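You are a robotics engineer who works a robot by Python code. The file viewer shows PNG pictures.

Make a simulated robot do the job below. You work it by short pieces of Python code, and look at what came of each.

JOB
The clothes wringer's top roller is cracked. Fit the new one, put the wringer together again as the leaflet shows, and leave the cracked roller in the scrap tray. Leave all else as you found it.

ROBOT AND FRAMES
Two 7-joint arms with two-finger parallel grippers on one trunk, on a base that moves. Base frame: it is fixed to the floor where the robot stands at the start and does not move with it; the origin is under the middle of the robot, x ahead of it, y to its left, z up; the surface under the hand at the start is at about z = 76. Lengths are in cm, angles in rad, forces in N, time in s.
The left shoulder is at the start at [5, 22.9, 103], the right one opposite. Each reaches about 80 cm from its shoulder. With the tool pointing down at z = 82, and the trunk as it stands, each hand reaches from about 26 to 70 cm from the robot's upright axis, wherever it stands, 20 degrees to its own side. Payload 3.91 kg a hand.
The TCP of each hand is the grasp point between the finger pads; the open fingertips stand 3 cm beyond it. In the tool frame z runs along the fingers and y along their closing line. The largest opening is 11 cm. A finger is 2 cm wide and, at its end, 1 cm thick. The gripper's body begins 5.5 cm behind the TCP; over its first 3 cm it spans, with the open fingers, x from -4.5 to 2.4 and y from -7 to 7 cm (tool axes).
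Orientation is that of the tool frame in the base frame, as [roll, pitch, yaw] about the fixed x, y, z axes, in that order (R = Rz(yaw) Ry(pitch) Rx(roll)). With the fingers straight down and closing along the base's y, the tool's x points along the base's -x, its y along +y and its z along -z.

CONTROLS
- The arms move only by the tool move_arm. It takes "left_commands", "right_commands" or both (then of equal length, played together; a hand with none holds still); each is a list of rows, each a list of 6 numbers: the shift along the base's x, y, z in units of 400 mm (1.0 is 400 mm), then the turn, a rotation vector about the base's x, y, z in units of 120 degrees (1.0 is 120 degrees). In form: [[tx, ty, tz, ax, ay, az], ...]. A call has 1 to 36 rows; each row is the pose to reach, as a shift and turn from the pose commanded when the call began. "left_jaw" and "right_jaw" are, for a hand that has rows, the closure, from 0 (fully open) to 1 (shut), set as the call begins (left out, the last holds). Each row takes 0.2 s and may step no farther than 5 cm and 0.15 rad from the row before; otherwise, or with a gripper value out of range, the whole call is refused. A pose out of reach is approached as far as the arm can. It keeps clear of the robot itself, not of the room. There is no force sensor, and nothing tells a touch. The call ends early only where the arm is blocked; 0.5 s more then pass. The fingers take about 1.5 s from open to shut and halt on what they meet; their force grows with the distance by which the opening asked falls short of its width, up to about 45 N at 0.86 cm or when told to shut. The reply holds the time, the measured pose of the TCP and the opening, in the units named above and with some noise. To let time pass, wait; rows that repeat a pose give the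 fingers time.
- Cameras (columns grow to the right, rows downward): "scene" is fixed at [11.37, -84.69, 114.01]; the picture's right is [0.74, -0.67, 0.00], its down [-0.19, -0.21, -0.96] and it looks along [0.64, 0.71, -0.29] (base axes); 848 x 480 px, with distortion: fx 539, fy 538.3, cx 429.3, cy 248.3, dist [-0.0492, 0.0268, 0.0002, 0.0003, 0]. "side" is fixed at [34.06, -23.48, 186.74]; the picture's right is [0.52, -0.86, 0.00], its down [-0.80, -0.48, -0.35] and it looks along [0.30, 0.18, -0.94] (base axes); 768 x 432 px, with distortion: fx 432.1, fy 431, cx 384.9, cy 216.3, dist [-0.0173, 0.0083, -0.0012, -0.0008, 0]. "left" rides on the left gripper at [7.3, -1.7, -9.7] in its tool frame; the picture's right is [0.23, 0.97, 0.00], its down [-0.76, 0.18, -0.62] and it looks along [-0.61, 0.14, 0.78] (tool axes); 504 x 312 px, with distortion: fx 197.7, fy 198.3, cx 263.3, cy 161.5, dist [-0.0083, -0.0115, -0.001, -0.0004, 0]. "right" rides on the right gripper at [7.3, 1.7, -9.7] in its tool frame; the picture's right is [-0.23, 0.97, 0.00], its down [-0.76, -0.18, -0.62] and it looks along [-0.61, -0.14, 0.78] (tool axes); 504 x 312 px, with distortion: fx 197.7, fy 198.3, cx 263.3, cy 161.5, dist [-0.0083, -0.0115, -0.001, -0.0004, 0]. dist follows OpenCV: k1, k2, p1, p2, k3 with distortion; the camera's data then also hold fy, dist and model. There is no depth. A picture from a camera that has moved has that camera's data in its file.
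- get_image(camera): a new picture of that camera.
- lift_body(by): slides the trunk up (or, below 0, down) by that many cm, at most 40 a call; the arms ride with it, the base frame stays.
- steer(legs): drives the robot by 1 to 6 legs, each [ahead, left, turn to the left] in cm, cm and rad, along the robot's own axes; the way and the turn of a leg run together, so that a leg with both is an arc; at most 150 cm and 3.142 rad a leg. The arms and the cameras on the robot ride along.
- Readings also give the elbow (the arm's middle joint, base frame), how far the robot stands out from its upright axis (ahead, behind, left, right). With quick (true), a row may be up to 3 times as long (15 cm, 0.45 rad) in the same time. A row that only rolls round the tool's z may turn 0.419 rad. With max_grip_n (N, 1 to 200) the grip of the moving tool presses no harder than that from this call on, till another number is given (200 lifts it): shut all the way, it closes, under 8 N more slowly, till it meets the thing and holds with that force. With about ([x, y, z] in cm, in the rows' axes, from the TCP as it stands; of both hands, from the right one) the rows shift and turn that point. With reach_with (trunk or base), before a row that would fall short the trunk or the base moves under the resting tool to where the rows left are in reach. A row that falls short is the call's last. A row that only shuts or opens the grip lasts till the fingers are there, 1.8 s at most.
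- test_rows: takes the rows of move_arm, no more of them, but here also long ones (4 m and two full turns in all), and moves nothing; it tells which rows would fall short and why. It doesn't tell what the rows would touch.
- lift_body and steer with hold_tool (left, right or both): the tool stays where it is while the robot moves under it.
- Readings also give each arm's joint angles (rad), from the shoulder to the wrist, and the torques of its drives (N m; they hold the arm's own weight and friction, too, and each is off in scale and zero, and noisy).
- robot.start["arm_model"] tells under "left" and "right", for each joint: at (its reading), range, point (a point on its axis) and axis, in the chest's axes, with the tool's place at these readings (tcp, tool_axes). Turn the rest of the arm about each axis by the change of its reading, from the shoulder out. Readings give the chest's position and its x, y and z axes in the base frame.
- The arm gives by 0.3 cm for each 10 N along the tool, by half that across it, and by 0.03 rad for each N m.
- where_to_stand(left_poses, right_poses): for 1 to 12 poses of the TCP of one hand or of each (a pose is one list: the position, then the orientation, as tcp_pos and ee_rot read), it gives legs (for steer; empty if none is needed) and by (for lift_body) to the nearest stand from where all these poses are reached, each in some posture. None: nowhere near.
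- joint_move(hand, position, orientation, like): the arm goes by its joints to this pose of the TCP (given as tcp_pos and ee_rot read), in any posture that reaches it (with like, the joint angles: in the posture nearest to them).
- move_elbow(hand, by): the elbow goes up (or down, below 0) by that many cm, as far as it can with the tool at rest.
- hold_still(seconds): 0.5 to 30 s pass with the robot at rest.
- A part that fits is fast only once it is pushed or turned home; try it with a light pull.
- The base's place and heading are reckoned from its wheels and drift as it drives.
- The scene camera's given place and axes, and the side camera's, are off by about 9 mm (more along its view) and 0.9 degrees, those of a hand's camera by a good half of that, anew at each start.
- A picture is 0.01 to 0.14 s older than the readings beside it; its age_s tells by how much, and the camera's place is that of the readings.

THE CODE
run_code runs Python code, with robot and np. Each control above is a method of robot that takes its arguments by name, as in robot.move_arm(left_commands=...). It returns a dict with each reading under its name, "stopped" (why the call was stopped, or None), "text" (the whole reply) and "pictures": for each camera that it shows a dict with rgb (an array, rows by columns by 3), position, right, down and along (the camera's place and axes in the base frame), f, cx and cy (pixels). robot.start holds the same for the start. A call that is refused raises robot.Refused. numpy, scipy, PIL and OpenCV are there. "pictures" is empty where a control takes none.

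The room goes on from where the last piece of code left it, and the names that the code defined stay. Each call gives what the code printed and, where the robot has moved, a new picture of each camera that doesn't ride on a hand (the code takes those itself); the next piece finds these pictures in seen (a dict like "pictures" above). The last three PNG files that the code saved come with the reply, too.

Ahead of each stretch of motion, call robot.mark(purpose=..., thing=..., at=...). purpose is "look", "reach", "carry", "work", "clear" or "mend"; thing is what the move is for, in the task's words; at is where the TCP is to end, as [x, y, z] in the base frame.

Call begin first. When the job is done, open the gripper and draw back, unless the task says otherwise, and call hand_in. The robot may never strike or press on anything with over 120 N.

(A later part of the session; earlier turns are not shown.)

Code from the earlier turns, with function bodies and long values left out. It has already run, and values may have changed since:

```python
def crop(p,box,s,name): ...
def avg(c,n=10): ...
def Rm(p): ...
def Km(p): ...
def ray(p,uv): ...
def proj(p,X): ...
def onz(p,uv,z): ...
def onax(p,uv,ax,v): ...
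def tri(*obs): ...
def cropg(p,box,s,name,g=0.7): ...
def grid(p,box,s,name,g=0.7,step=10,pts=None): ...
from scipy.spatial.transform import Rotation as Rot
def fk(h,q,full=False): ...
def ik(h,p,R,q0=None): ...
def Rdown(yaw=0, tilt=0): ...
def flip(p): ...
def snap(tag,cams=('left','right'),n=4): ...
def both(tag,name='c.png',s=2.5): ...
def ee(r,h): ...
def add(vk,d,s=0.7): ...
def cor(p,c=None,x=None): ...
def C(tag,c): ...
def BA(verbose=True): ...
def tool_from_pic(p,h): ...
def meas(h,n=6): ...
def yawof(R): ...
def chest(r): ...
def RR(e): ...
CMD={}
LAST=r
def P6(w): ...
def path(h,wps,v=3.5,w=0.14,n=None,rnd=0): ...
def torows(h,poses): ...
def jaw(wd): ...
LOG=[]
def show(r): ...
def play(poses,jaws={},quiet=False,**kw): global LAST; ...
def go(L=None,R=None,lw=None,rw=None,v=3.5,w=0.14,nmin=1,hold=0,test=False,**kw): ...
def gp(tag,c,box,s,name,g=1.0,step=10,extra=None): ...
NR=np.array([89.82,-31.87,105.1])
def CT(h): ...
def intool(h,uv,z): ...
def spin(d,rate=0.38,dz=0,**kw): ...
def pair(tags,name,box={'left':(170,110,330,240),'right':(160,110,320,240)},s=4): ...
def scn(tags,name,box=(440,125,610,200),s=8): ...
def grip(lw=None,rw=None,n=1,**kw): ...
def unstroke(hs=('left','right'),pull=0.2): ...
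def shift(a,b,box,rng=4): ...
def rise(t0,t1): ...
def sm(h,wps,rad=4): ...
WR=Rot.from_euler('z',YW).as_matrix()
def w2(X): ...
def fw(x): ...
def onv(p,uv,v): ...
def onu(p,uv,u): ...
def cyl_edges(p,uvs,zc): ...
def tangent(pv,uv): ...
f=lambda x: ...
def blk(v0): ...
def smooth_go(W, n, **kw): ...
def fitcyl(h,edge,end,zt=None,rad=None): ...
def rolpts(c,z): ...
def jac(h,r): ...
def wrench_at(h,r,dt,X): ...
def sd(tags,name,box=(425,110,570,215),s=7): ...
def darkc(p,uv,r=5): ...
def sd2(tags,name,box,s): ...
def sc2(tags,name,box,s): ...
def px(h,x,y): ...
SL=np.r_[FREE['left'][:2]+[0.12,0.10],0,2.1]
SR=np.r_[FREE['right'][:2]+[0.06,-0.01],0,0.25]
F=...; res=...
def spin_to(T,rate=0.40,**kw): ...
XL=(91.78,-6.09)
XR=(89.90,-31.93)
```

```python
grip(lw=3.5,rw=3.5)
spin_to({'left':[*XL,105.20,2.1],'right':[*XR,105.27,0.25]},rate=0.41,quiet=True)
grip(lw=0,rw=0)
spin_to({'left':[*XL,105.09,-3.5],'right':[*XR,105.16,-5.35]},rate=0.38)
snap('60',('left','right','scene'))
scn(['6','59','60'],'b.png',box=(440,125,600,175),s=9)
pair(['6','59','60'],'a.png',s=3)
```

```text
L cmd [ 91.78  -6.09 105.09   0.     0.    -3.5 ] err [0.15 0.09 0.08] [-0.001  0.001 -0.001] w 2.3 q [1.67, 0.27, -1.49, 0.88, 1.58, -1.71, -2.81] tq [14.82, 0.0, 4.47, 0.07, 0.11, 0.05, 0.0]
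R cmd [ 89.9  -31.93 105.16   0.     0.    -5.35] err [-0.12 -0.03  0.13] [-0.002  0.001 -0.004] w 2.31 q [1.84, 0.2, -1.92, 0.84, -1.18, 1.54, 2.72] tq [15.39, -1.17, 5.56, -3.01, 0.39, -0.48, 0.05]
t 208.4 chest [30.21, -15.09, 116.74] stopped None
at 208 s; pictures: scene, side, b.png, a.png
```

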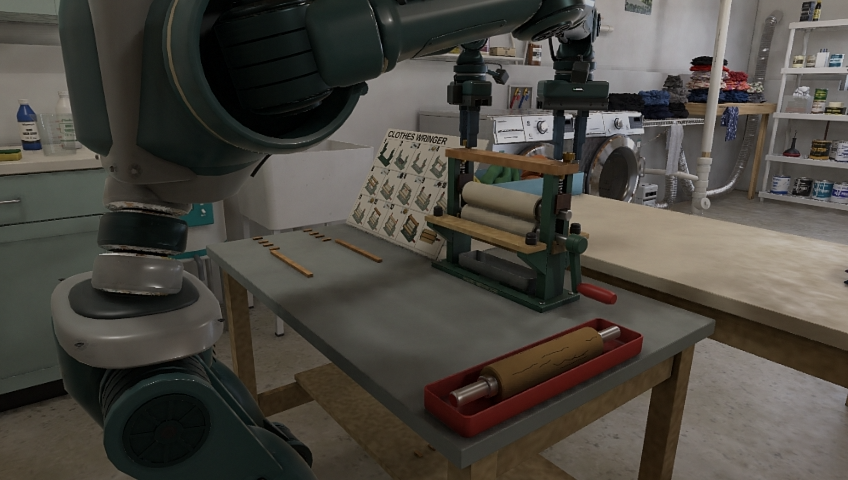

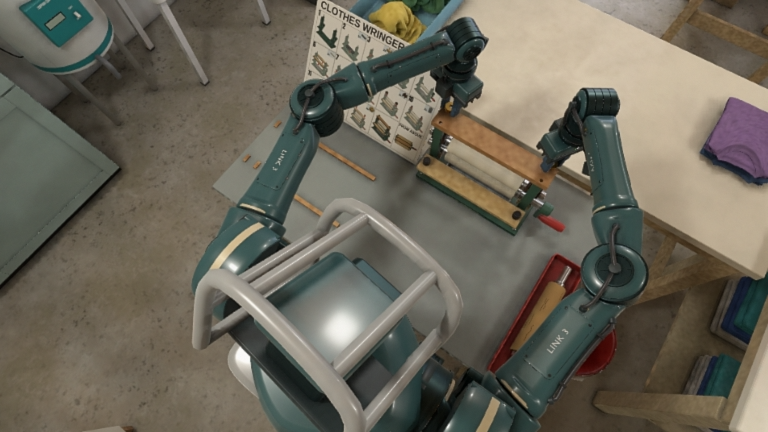

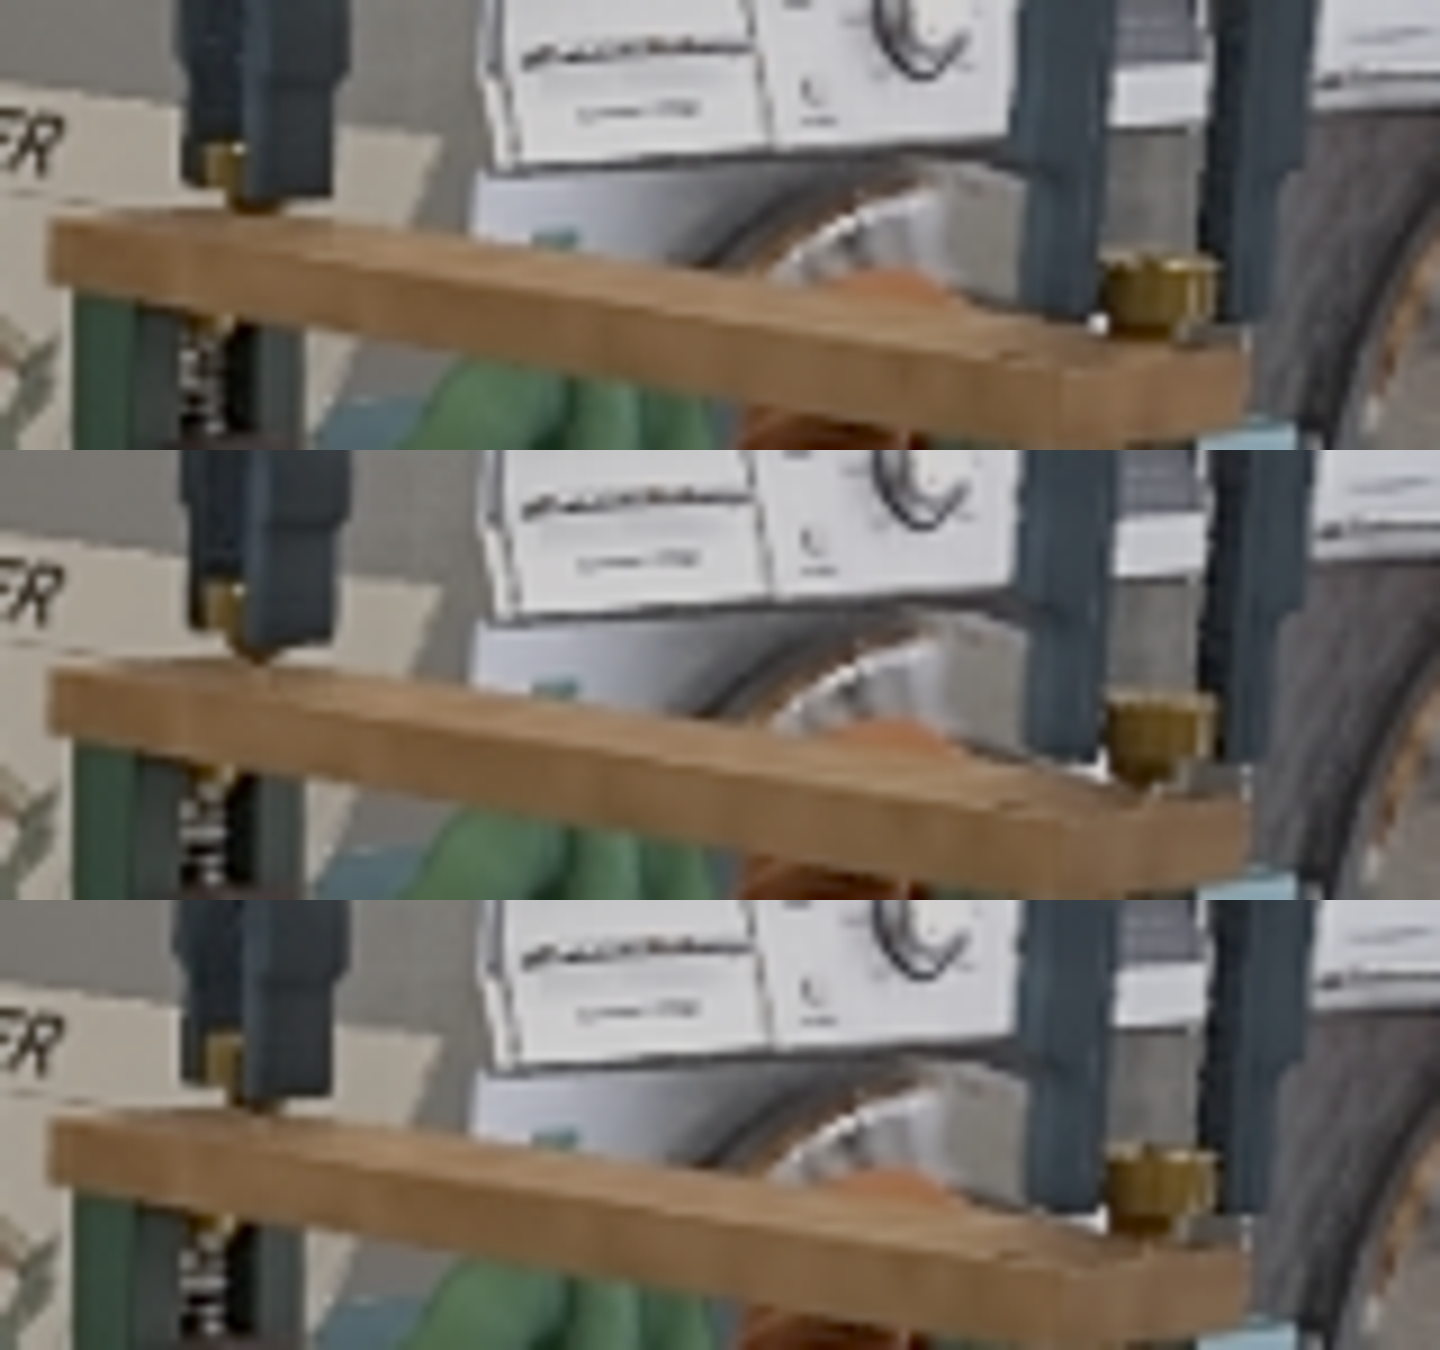

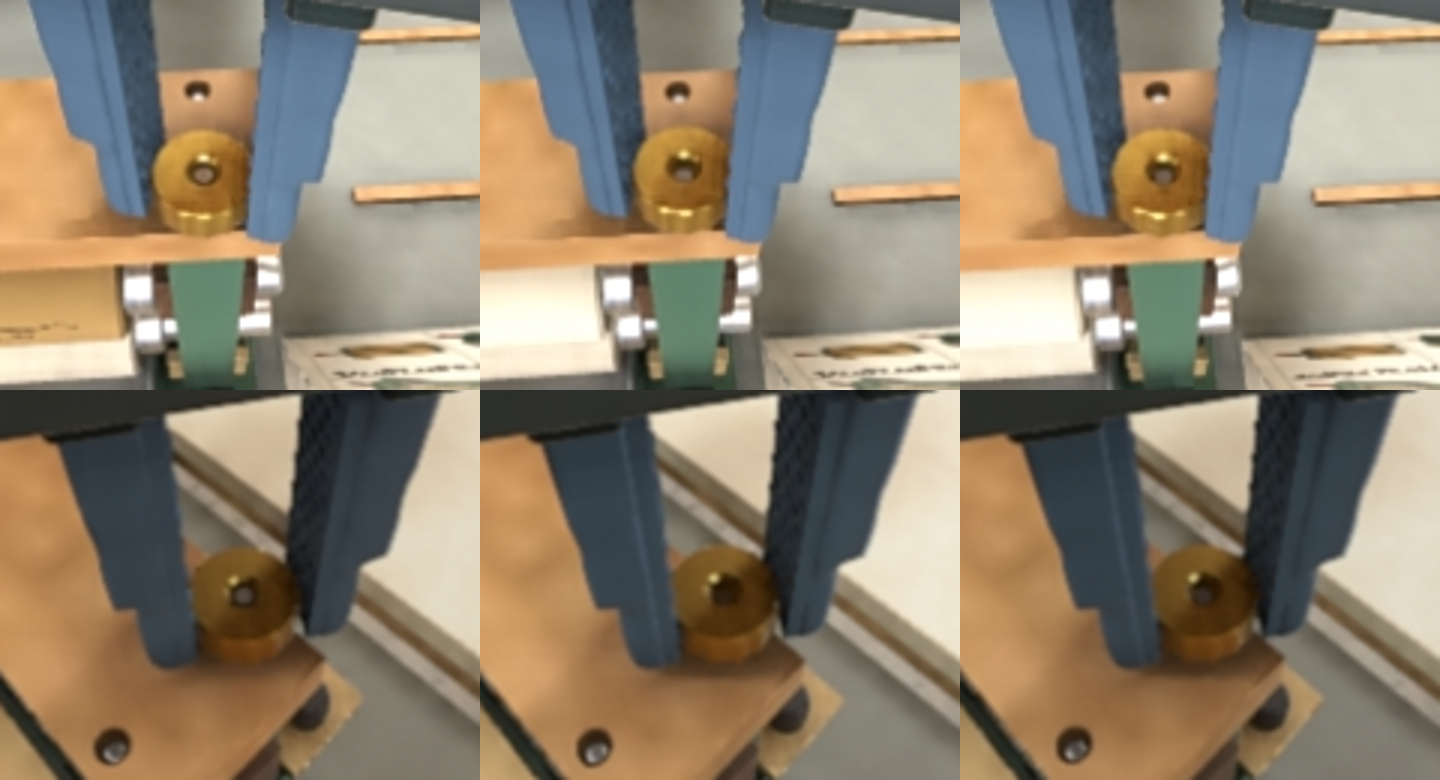

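```python
grip(lw=3.5,rw=3.5)
spin_to({'left':[*XL,105.14,2.1],'right':[*XR,105.20,0.25]},rate=0.41,quiet=True)
grip(lw=0,rw=0)
spin_to({'left':[*XL,105.04,-3.5],'right':[*XR,105.10,-5.35]},rate=0.36)
snap('61',('left','right','scene'))
scn(['6','60','61'],'b.png',box=(440,125,600,175),s=9)
pair(['6','60','61'],'a.png',s=3)
```

```text
L cmd [ 91.78  -6.09 105.04   0.     0.    -3.5 ] err [-0.03  0.02 -0.05] [0.004 0.003 0.003] w 2.33 q [1.67, 0.27, -1.51, 0.88, 1.58, -1.7, -2.81] tq [14.66, -0.16, 4.48, -0.75, -0.02, 0.08, -0.05]
R cmd [ 89.9  -31.93 105.1    0.     0.    -5.35] err [-0.07 -0.03  0.14] [-0.    -0.002 -0.002] w 2.3 q [1.84, 0.2, -1.92, 0.85, -1.18, 1.53, 2.72] tq [15.95, -0.83, 5.5, -2.73, 0.37, 0.18, 0.06]
t 217.2 chest [30.22, -15.08, 117.18] stopped None
at 217 s; pictures: scene, side, b.png, a.png
```

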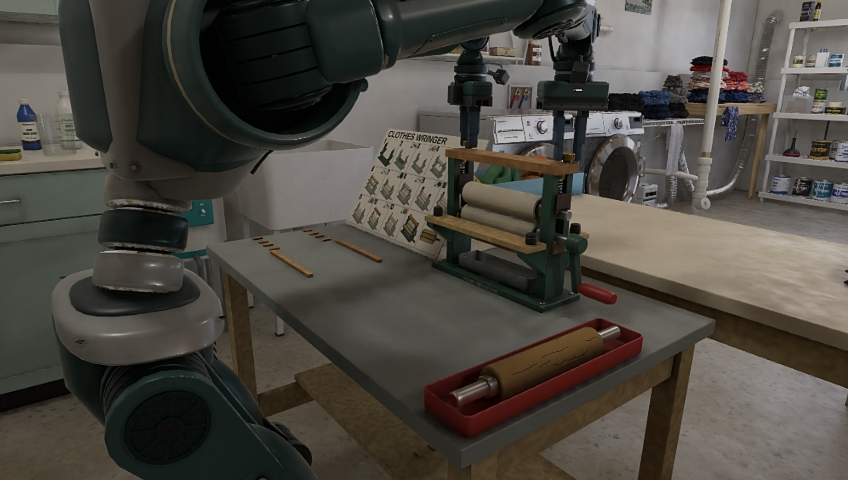

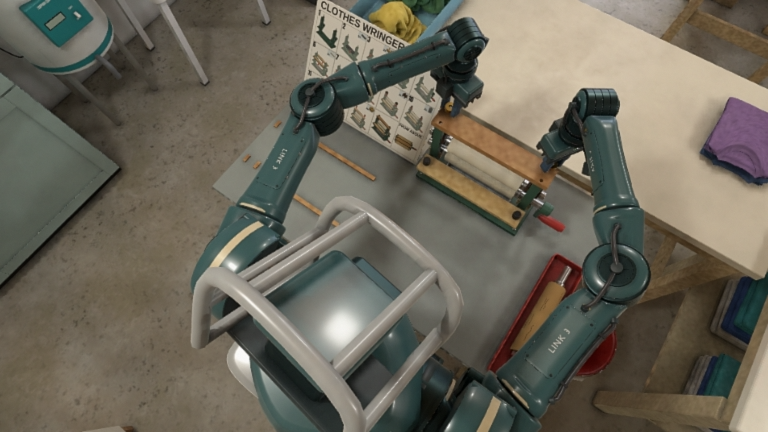

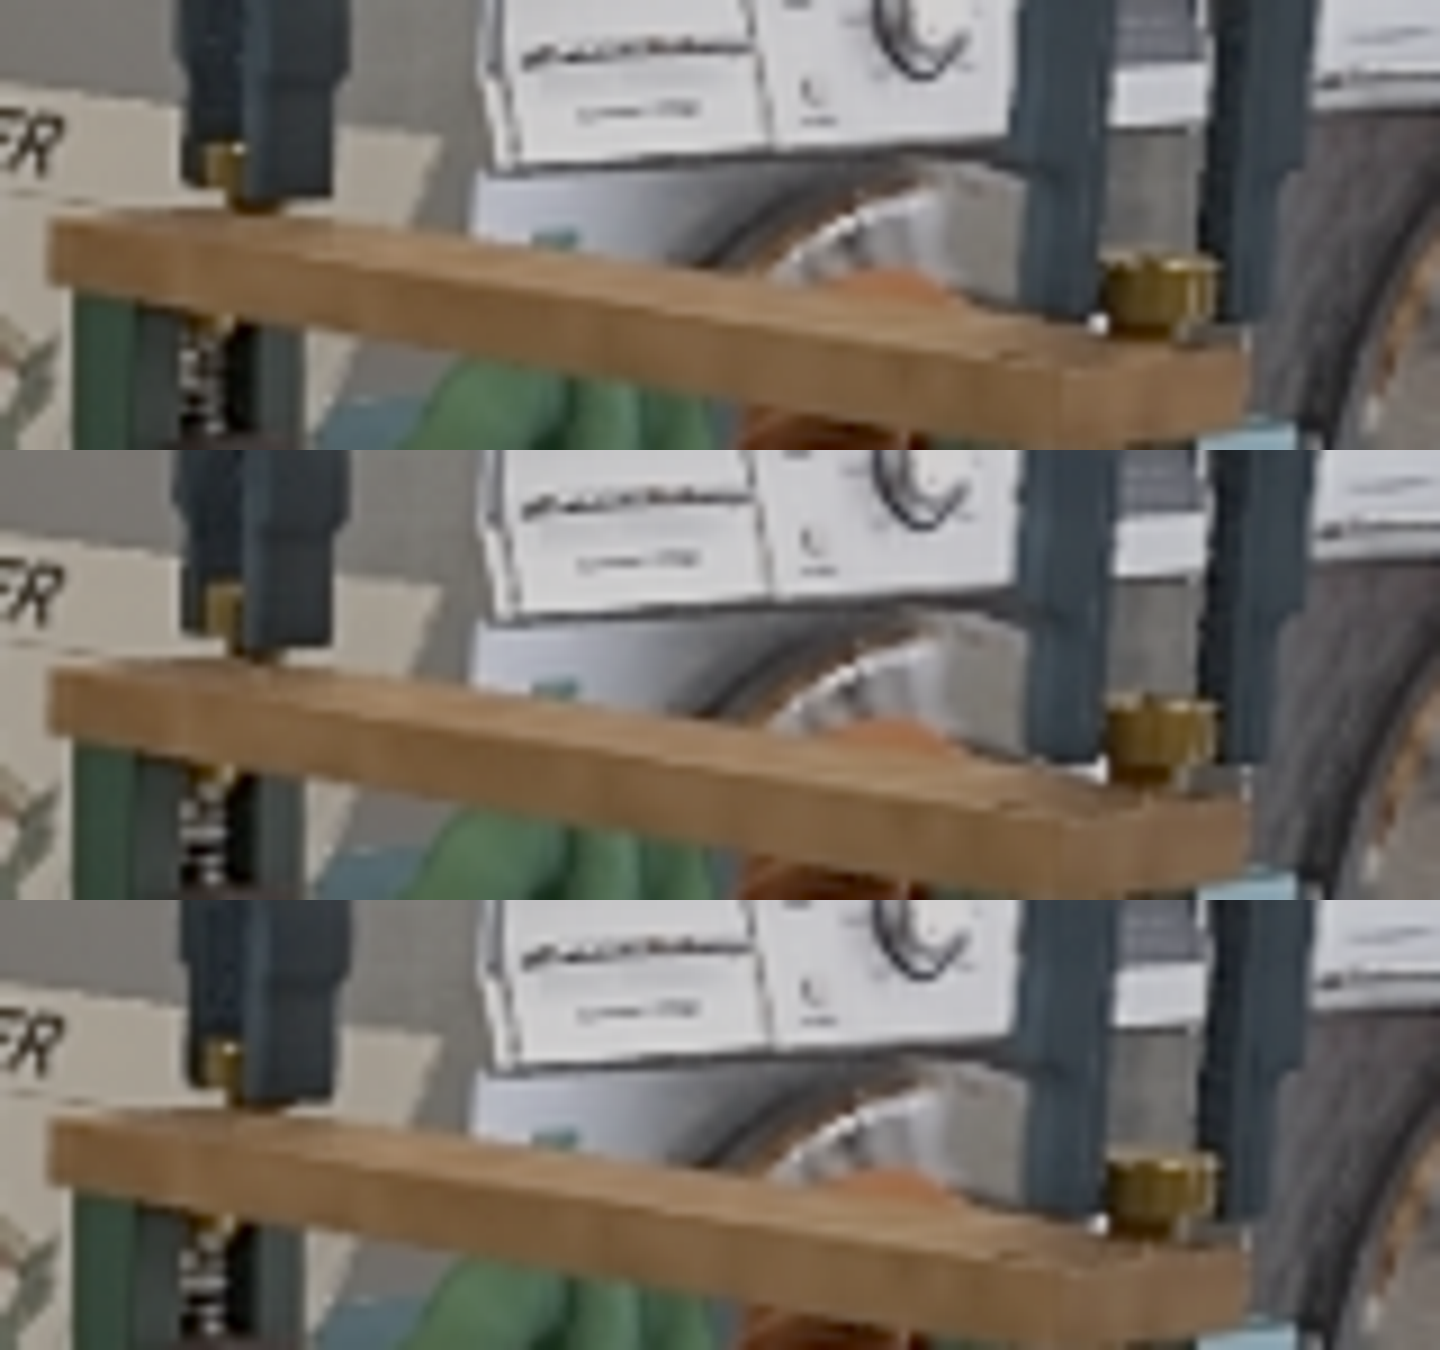

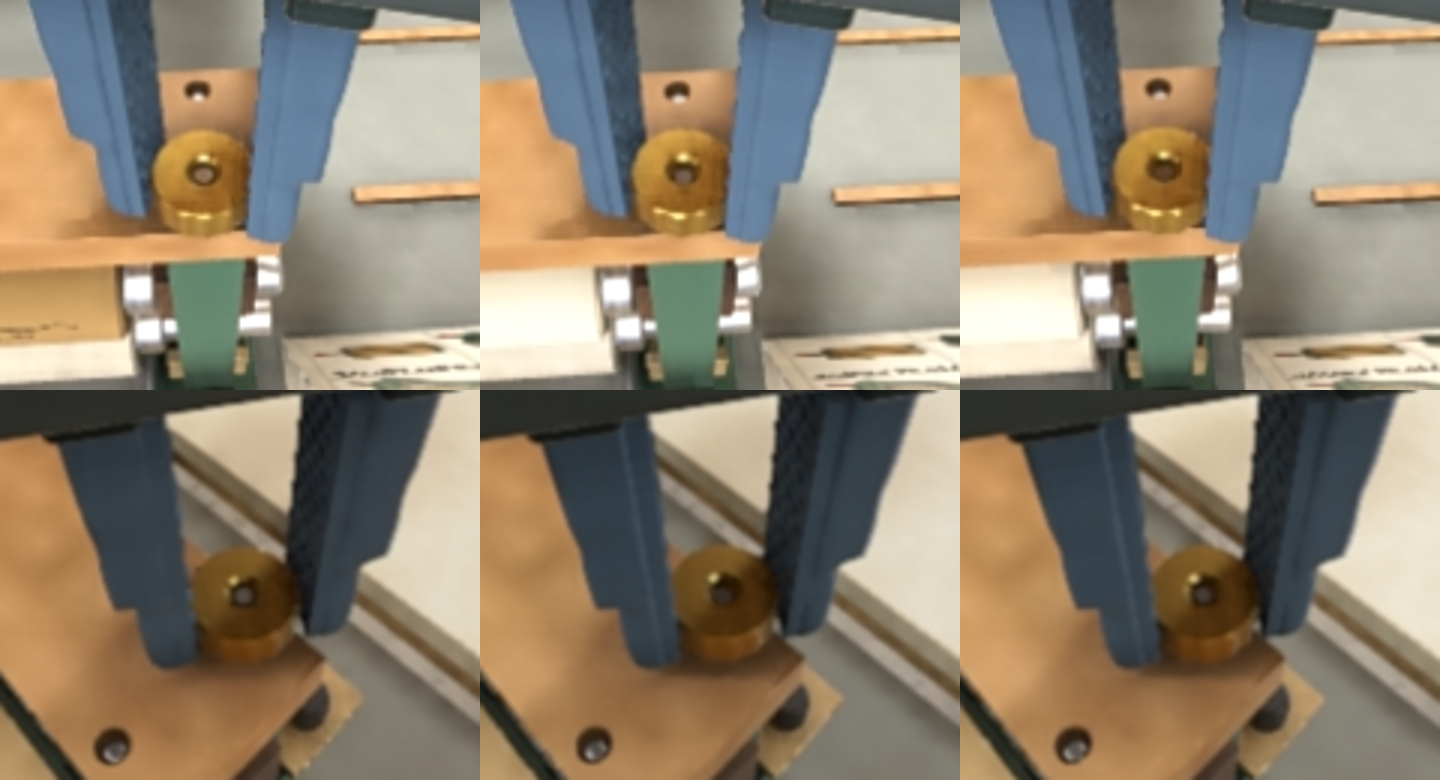

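```python
def rd(n=6):
    rs=[robot.get_image(camera='left') for i in range(n)]
    o={}
    for h in('left','right'):
        tq=np.mean([r[h+'_joint torques'] for r in rs],0)
        de=np.mean([Rot.from_matrix(ee(r,h)[1]@RR(CMD[h][3:]).T).as_rotvec() for r in rs],0)
        o[h]=dict(t7=round(tq[6],3),t1=round(tq[0],2),ey=round(de[2],4),w=round(np.mean([r[h+'_width'] for r in rs]),3),dz=round(np.mean([r[h+'_tcp_pos'][2] for r in rs])-CMD[h][2],2))
    return o
grip(lw=3.5,rw=3.5)
spin_to({'left':[*XL,105.08,2.1],'right':[*XR,105.12,0.25]},rate=0.41,quiet=True)
grip(lw=0,rw=0)
act=['left','right']
for k in range(5):
    r=spin({h:-0.8 for h in act},rate=0.27,dz=-0.013,quiet=True)
    o=rd(4);print(k,{h:round(CMD[h][5],2) for h in CMD},[r[h+'_joint torques'][6] for h in CMD],o,r['stopped'])
    act=[h for h in act if abs(o[h]['t7'])<0.15]
    if len(act)<2 or r['stopped']: break
snap('62',('left','right','scene'))
scn(['6','61','62'],'b.png',box=(440,125,600,175),s=9)
pair(['6','61','62'],'a.png',s=3)
```

```text
Traceback (most recent call last):
  File "code77", line 15, in <module>
    o=rd(4);print(k,{h:round(CMD[h][5],2) for h in CMD},[r[h+'_joint torques'][6] for h in CMD],o,r['stopped'])
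  File "code77", line 5, in rd
    tq=np.mean([r[h+'_joint torques'] for r in rs],0)
                ~^^^^^^^^^^^^^^^^^^^^
KeyError: 'left_joint torques'
at 223 s; pictures: scene, side
```

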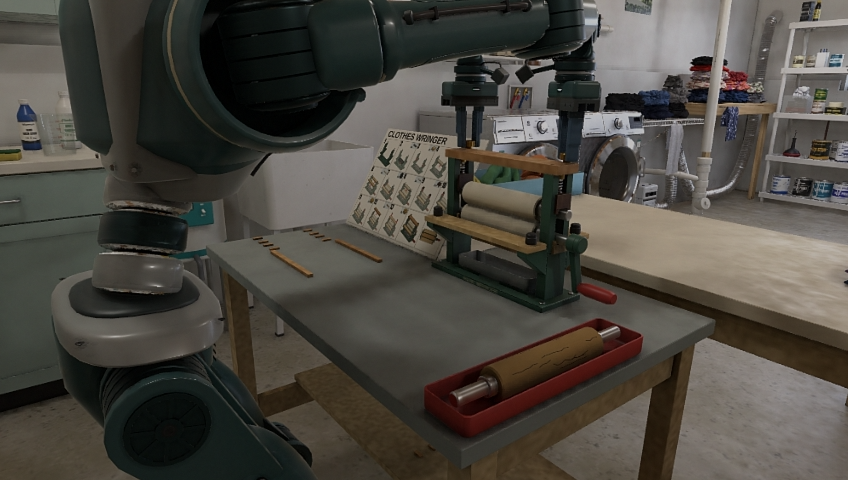

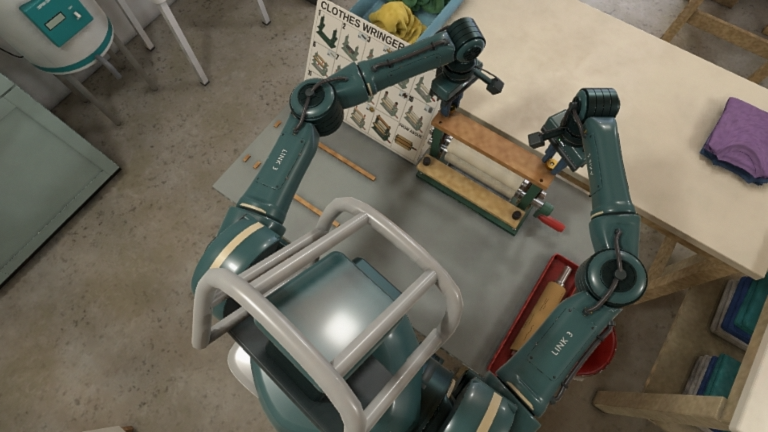

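```python
show(LAST)
print(robot.get_image(camera='left').keys())
snap('62',('left','right','scene'))
pair(['61','62'],'a.png',s=4)
```

```text
L cmd [ 91.78  -6.09 105.07   0.     0.     1.3 ] err [0.14 0.27 0.01] [ 0.002  0.    -0.001] w 2.3 q [1.67, 0.27, -1.52, 0.88, 1.59, -1.7, 1.98] tq [16.16, -0.91, 5.08, -0.34, 0.18, -0.06, -0.05]
R cmd [ 89.9  -31.93 105.11   0.     0.    -0.55] err [-0.04 -0.08  0.1 ] [-0.001  0.004 -0.005] w 2.3 q [1.74, 0.22, -1.68, 0.83, -1.4, 1.64, -2.06] tq [16.19, -0.96, 6.23, -2.14, 0.17, -0.58, 0.02]
t 223.3 chest [30.06, -15.07, 116.94] stopped None
dict_keys(['stopped', 'text', 'taken', 'pictures'])
at 223 s; pictures: a.png
```

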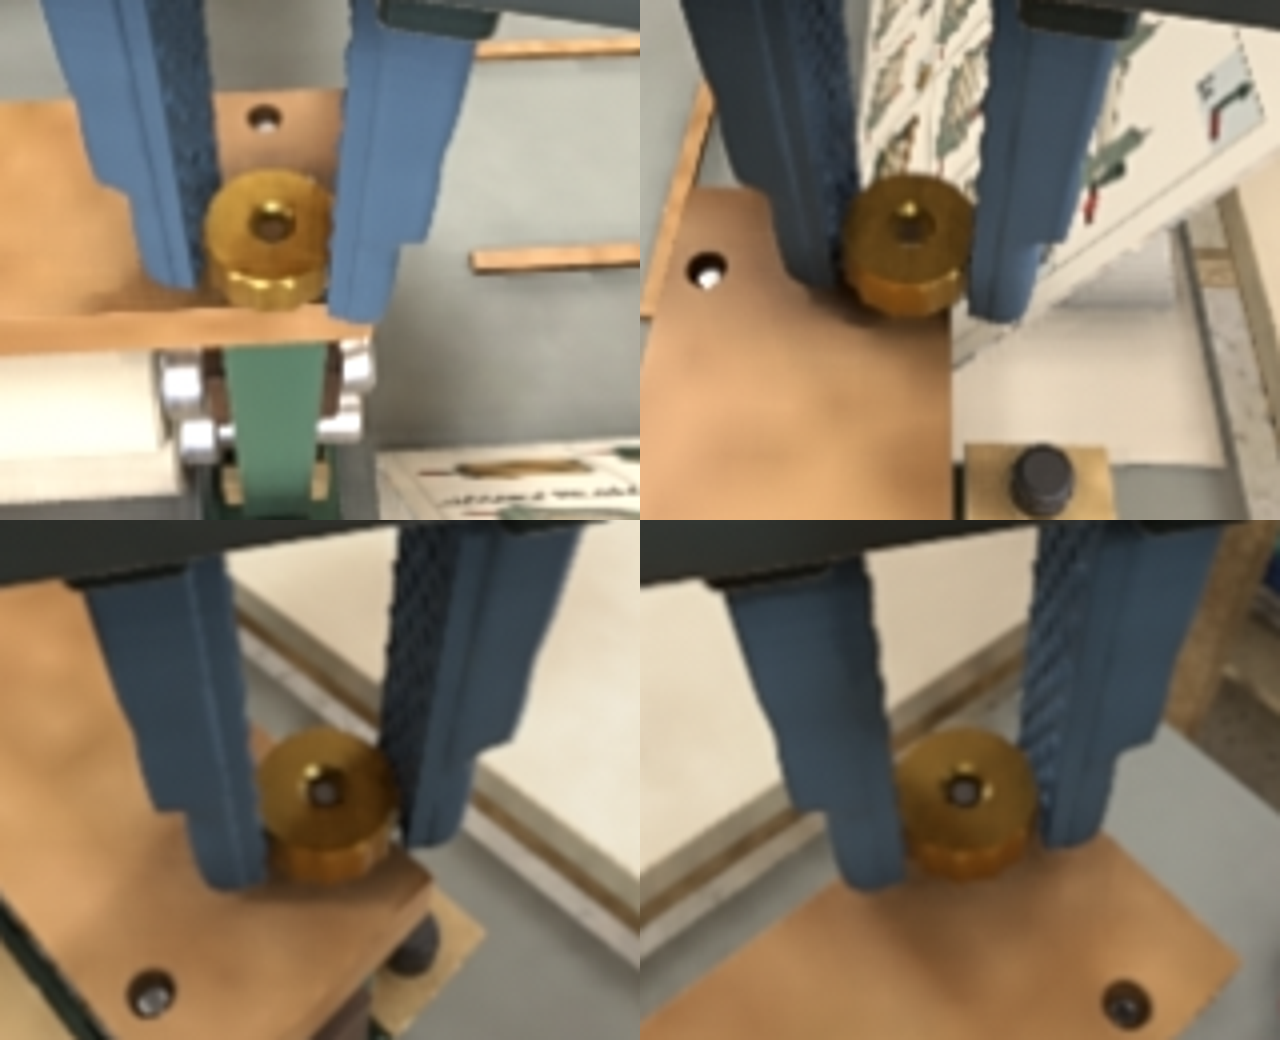

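```python
def st(r):
    return {h:dict(yaw=round(CMD[h][5],2),t7=r[h+'_joint torques'][6],t1=r[h+'_joint torques'][0],ey=round(Rot.from_matrix(ee(r,h)[1]@RR(CMD[h][3:]).T).as_rotvec()[2],3),w=r[h+'_width']) for h in CMD}
for k in range(4):
    r=spin({h:-0.8 for h in CMD},rate=0.27,dz=-0.013,quiet=True)
    o=st(r);print(k,o,r['stopped'])
    if any(abs(o[h]['t7'])>0.17 or abs(o[h]['w']-2.31)>0.07 for h in o) or r['stopped']: break
snap('63',('left','right','scene'))
scn(['6','61','63'],'b.png',box=(440,125,600,175),s=9)
pair(['62','63'],'a.png',s=4)
```

```text
0 {'left': {'yaw': np.float64(0.5), 't7': -0.06, 't1': 16.38, 'ey': np.float64(-0.003), 'w': 2.3}, 'right': {'yaw': np.float64(-1.35), 't7': 0.03, 't1': 16.94, 'ey': np.float64(-0.004), 'w': 2.3}} None
1 {'left': {'yaw': np.float64(-0.3), 't7': -0.08, 't1': 16.4, 'ey': np.float64(-0.004), 'w': 2.3}, 'right': {'yaw': np.float64(-2.15), 't7': 0.06, 't1': 16.01, 'ey': np.float64(-0.006), 'w': 2.3}} None
2 {'left': {'yaw': np.float64(-1.1), 't7': -0.08, 't1': 16.66, 'ey': np.float64(-0.006), 'w': 2.3}, 'right': {'yaw': np.float64(-2.95), 't7': 0.1, 't1': 15.62, 'ey': np.float64(0.003), 'w': 2.3}} None
3 {'left': {'yaw': np.float64(-1.9), 't7': -0.24, 't1': 17.0, 'ey': np.float64(0.0), 'w': 2.3}, 'right': {'yaw': np.float64(-3.75), 't7': 0.21, 't1': 15.72, 'ey': np.float64(0.001), 'w': 2.3}} None
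at 228 s; pictures: scene, side, b.png, a.png
```

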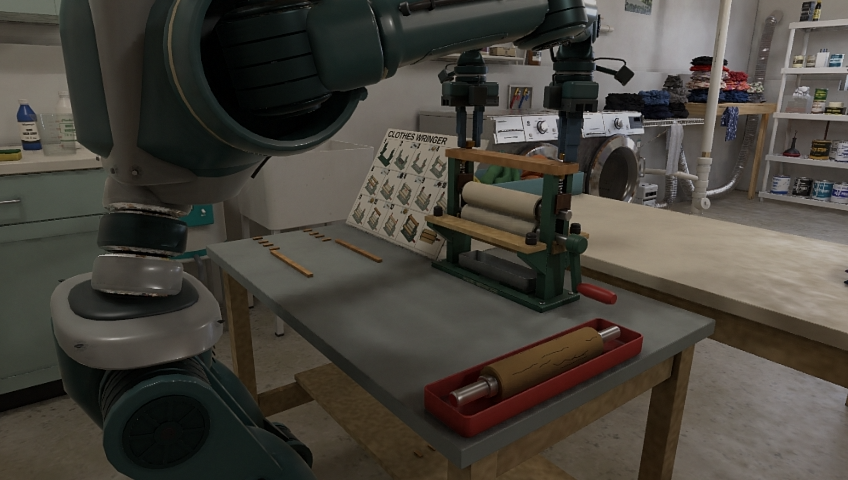

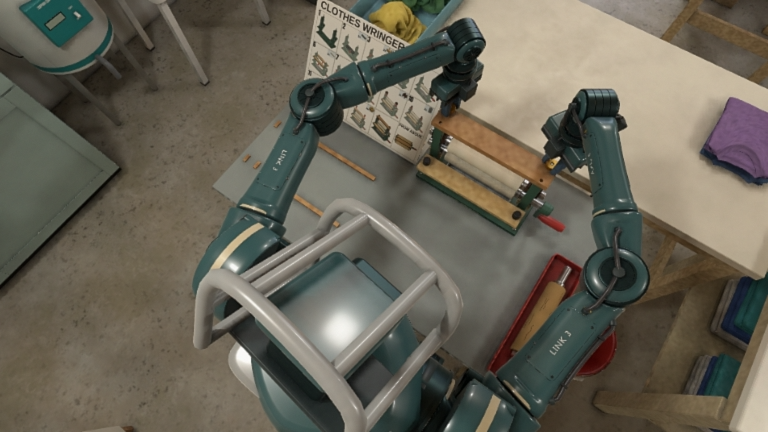

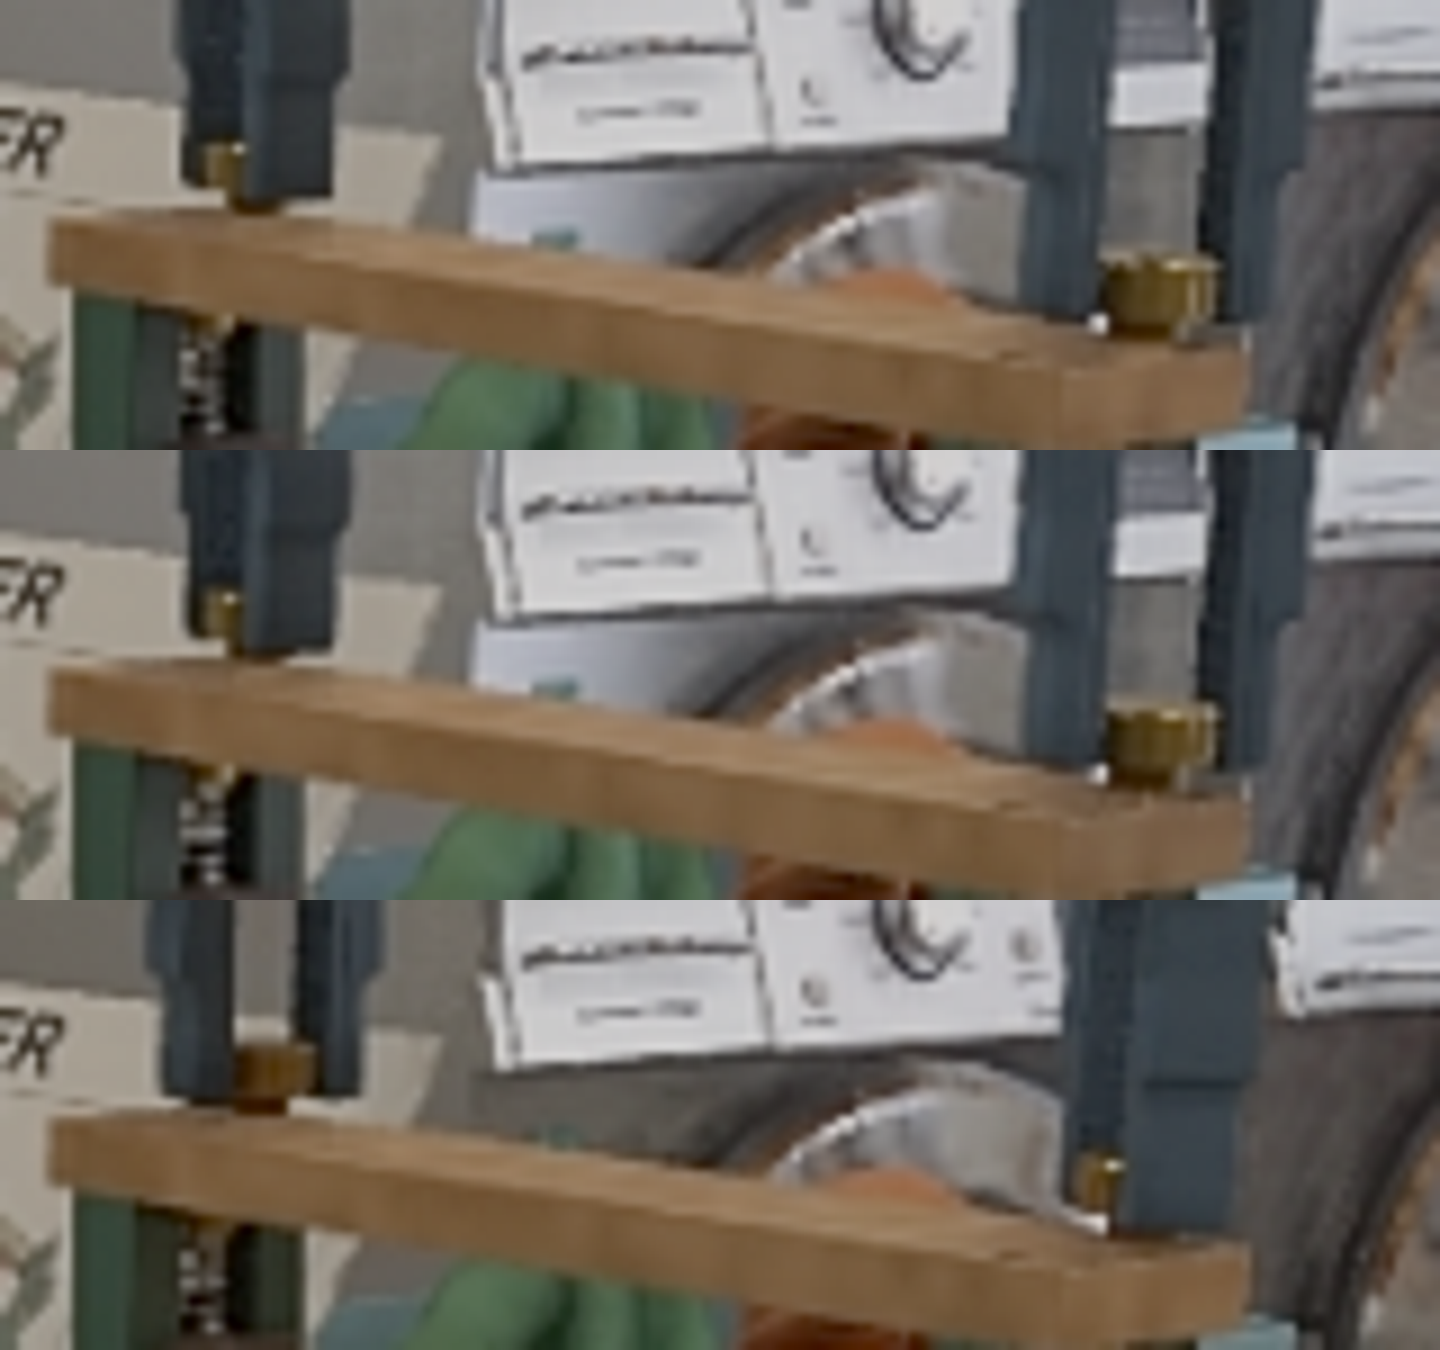

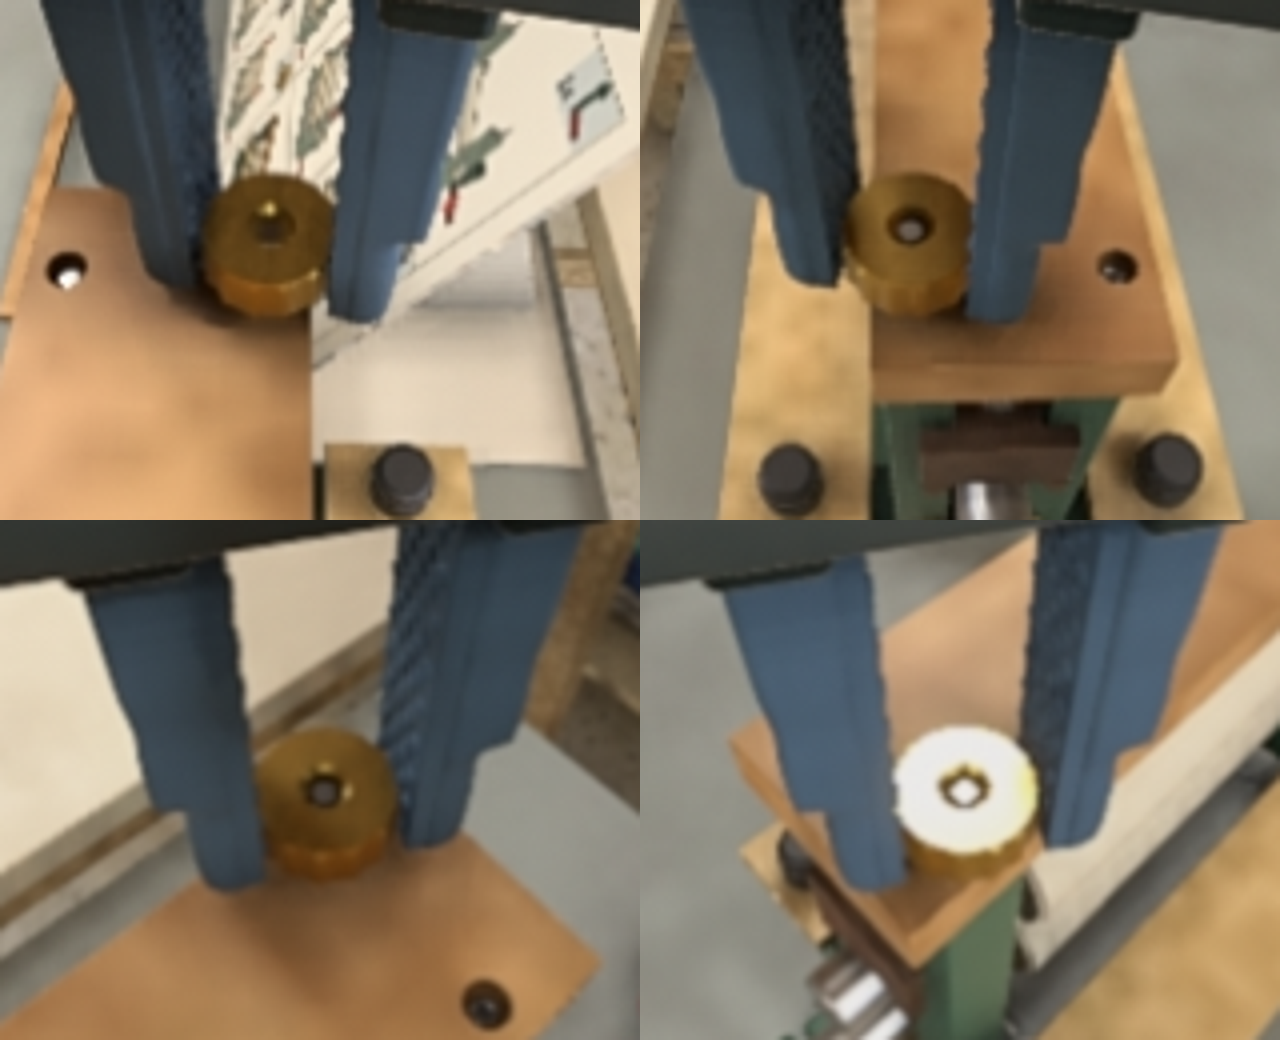

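```python
act=['left','right']
for k in range(3):
    r=spin({h:-0.25 for h in act},rate=0.25,dz=-0.004,quiet=True)
    o=st(r);print(k,o,r['stopped'])
    act=[h for h in act if abs(o[h]['t7'])<0.42 and abs(o[h]['w']-2.31)<0.06]
    if not act or r['stopped']: break
snap('64',('left','right','scene'))
pair(['63','64'],'a.png',s=4)
```

```text
0 {'left': {'yaw': np.float64(-2.15), 't7': -0.23, 't1': 15.81, 'ey': np.float64(0.004), 'w': 2.3}, 'right': {'yaw': np.float64(-4.0), 't7': 0.28, 't1': 15.87, 'ey': np.float64(0.006), 'w': 2.3}} None
1 {'left': {'yaw': np.float64(-2.4), 't7': -0.29, 't1': 17.07, 'ey': np.float64(0.004), 'w': 2.3}, 'right': {'yaw': np.float64(-4.25), 't7': 0.28, 't1': 16.1, 'ey': np.float64(0.006), 'w': 2.3}} None
2 {'left': {'yaw': np.float64(-2.65), 't7': -0.3, 't1': 16.22, 'ey': np.float64(0.007), 'w': 2.3}, 'right': {'yaw': np.float64(-4.5), 't7': 0.34, 't1': 16.01, 'ey': np.float64(0.009), 'w': 2.3}} None
at 230 s; pictures: scene, side, a.png
```

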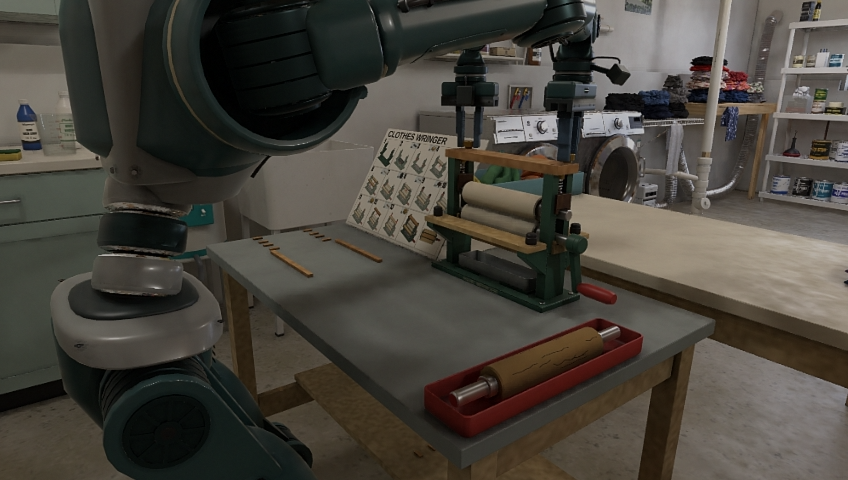

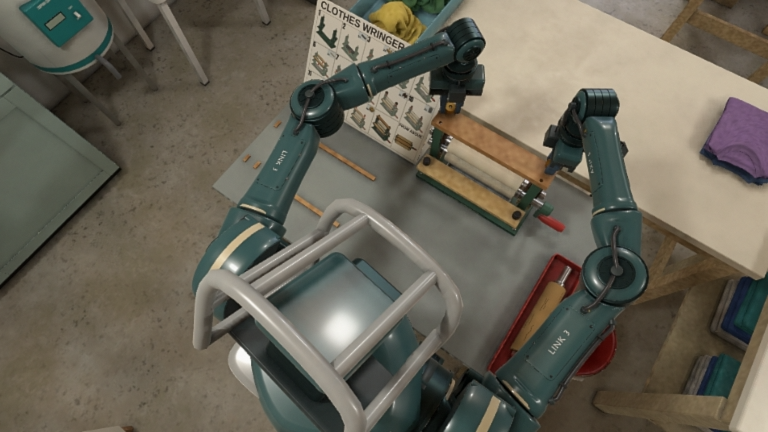

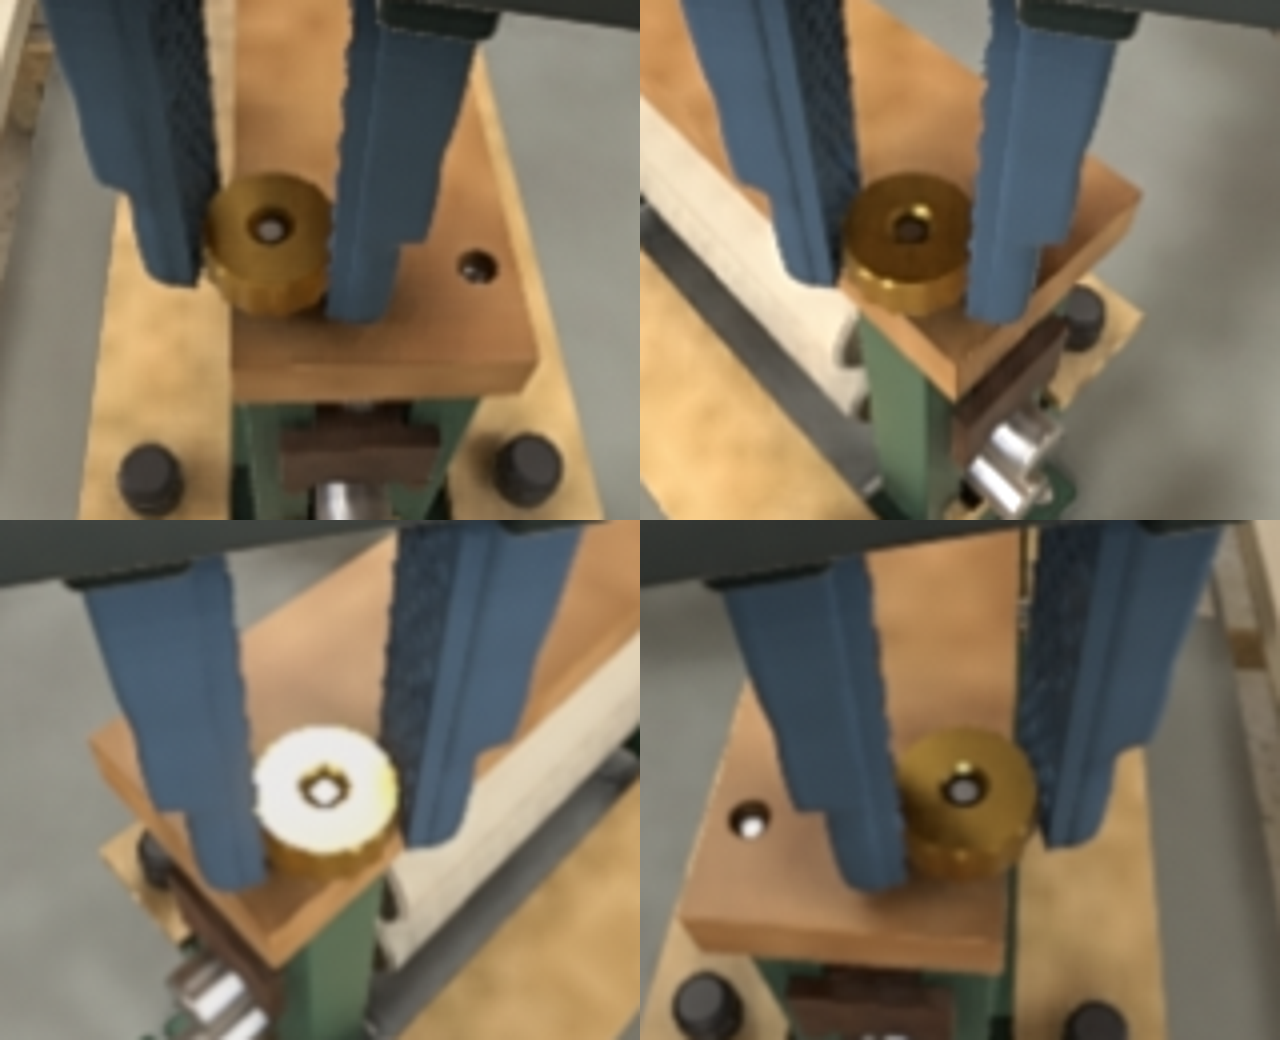

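```python
act=['left','right']
for k in range(2):
    r=spin({h:-0.425 for h in act},rate=0.22,dz=-0.004,quiet=True)
    o=st(r);print(k,o,r['stopped'])
    act=[h for h in act if abs(o[h]['t7'])<0.5 and abs(o[h]['w']-2.31)<0.06]
    if not act or r['stopped']: break
snap('65',('left','right','scene'))
scn(['6','61','65'],'b.png',box=(440,125,600,175),s=9)
pair(['6','64','65'],'a.png',s=4)
```

```text
0 {'left': {'yaw': np.float64(-3.08), 't7': -0.25, 't1': 16.69, 'ey': np.float64(0.008), 'w': 2.3}, 'right': {'yaw': np.float64(-4.92), 't7': 0.41, 't1': 15.96, 'ey': np.float64(0.006), 'w': 2.3}} None
1 {'left': {'yaw': np.float64(-3.5), 't7': -0.4, 't1': 17.64, 'ey': np.float64(0.007), 'w': 2.3}, 'right': {'yaw': np.float64(-5.35), 't7': 0.35, 't1': 16.45, 'ey': np.float64(0.013), 'w': 2.3}} None
at 232 s; pictures: scene, side, b.png, a.png
```

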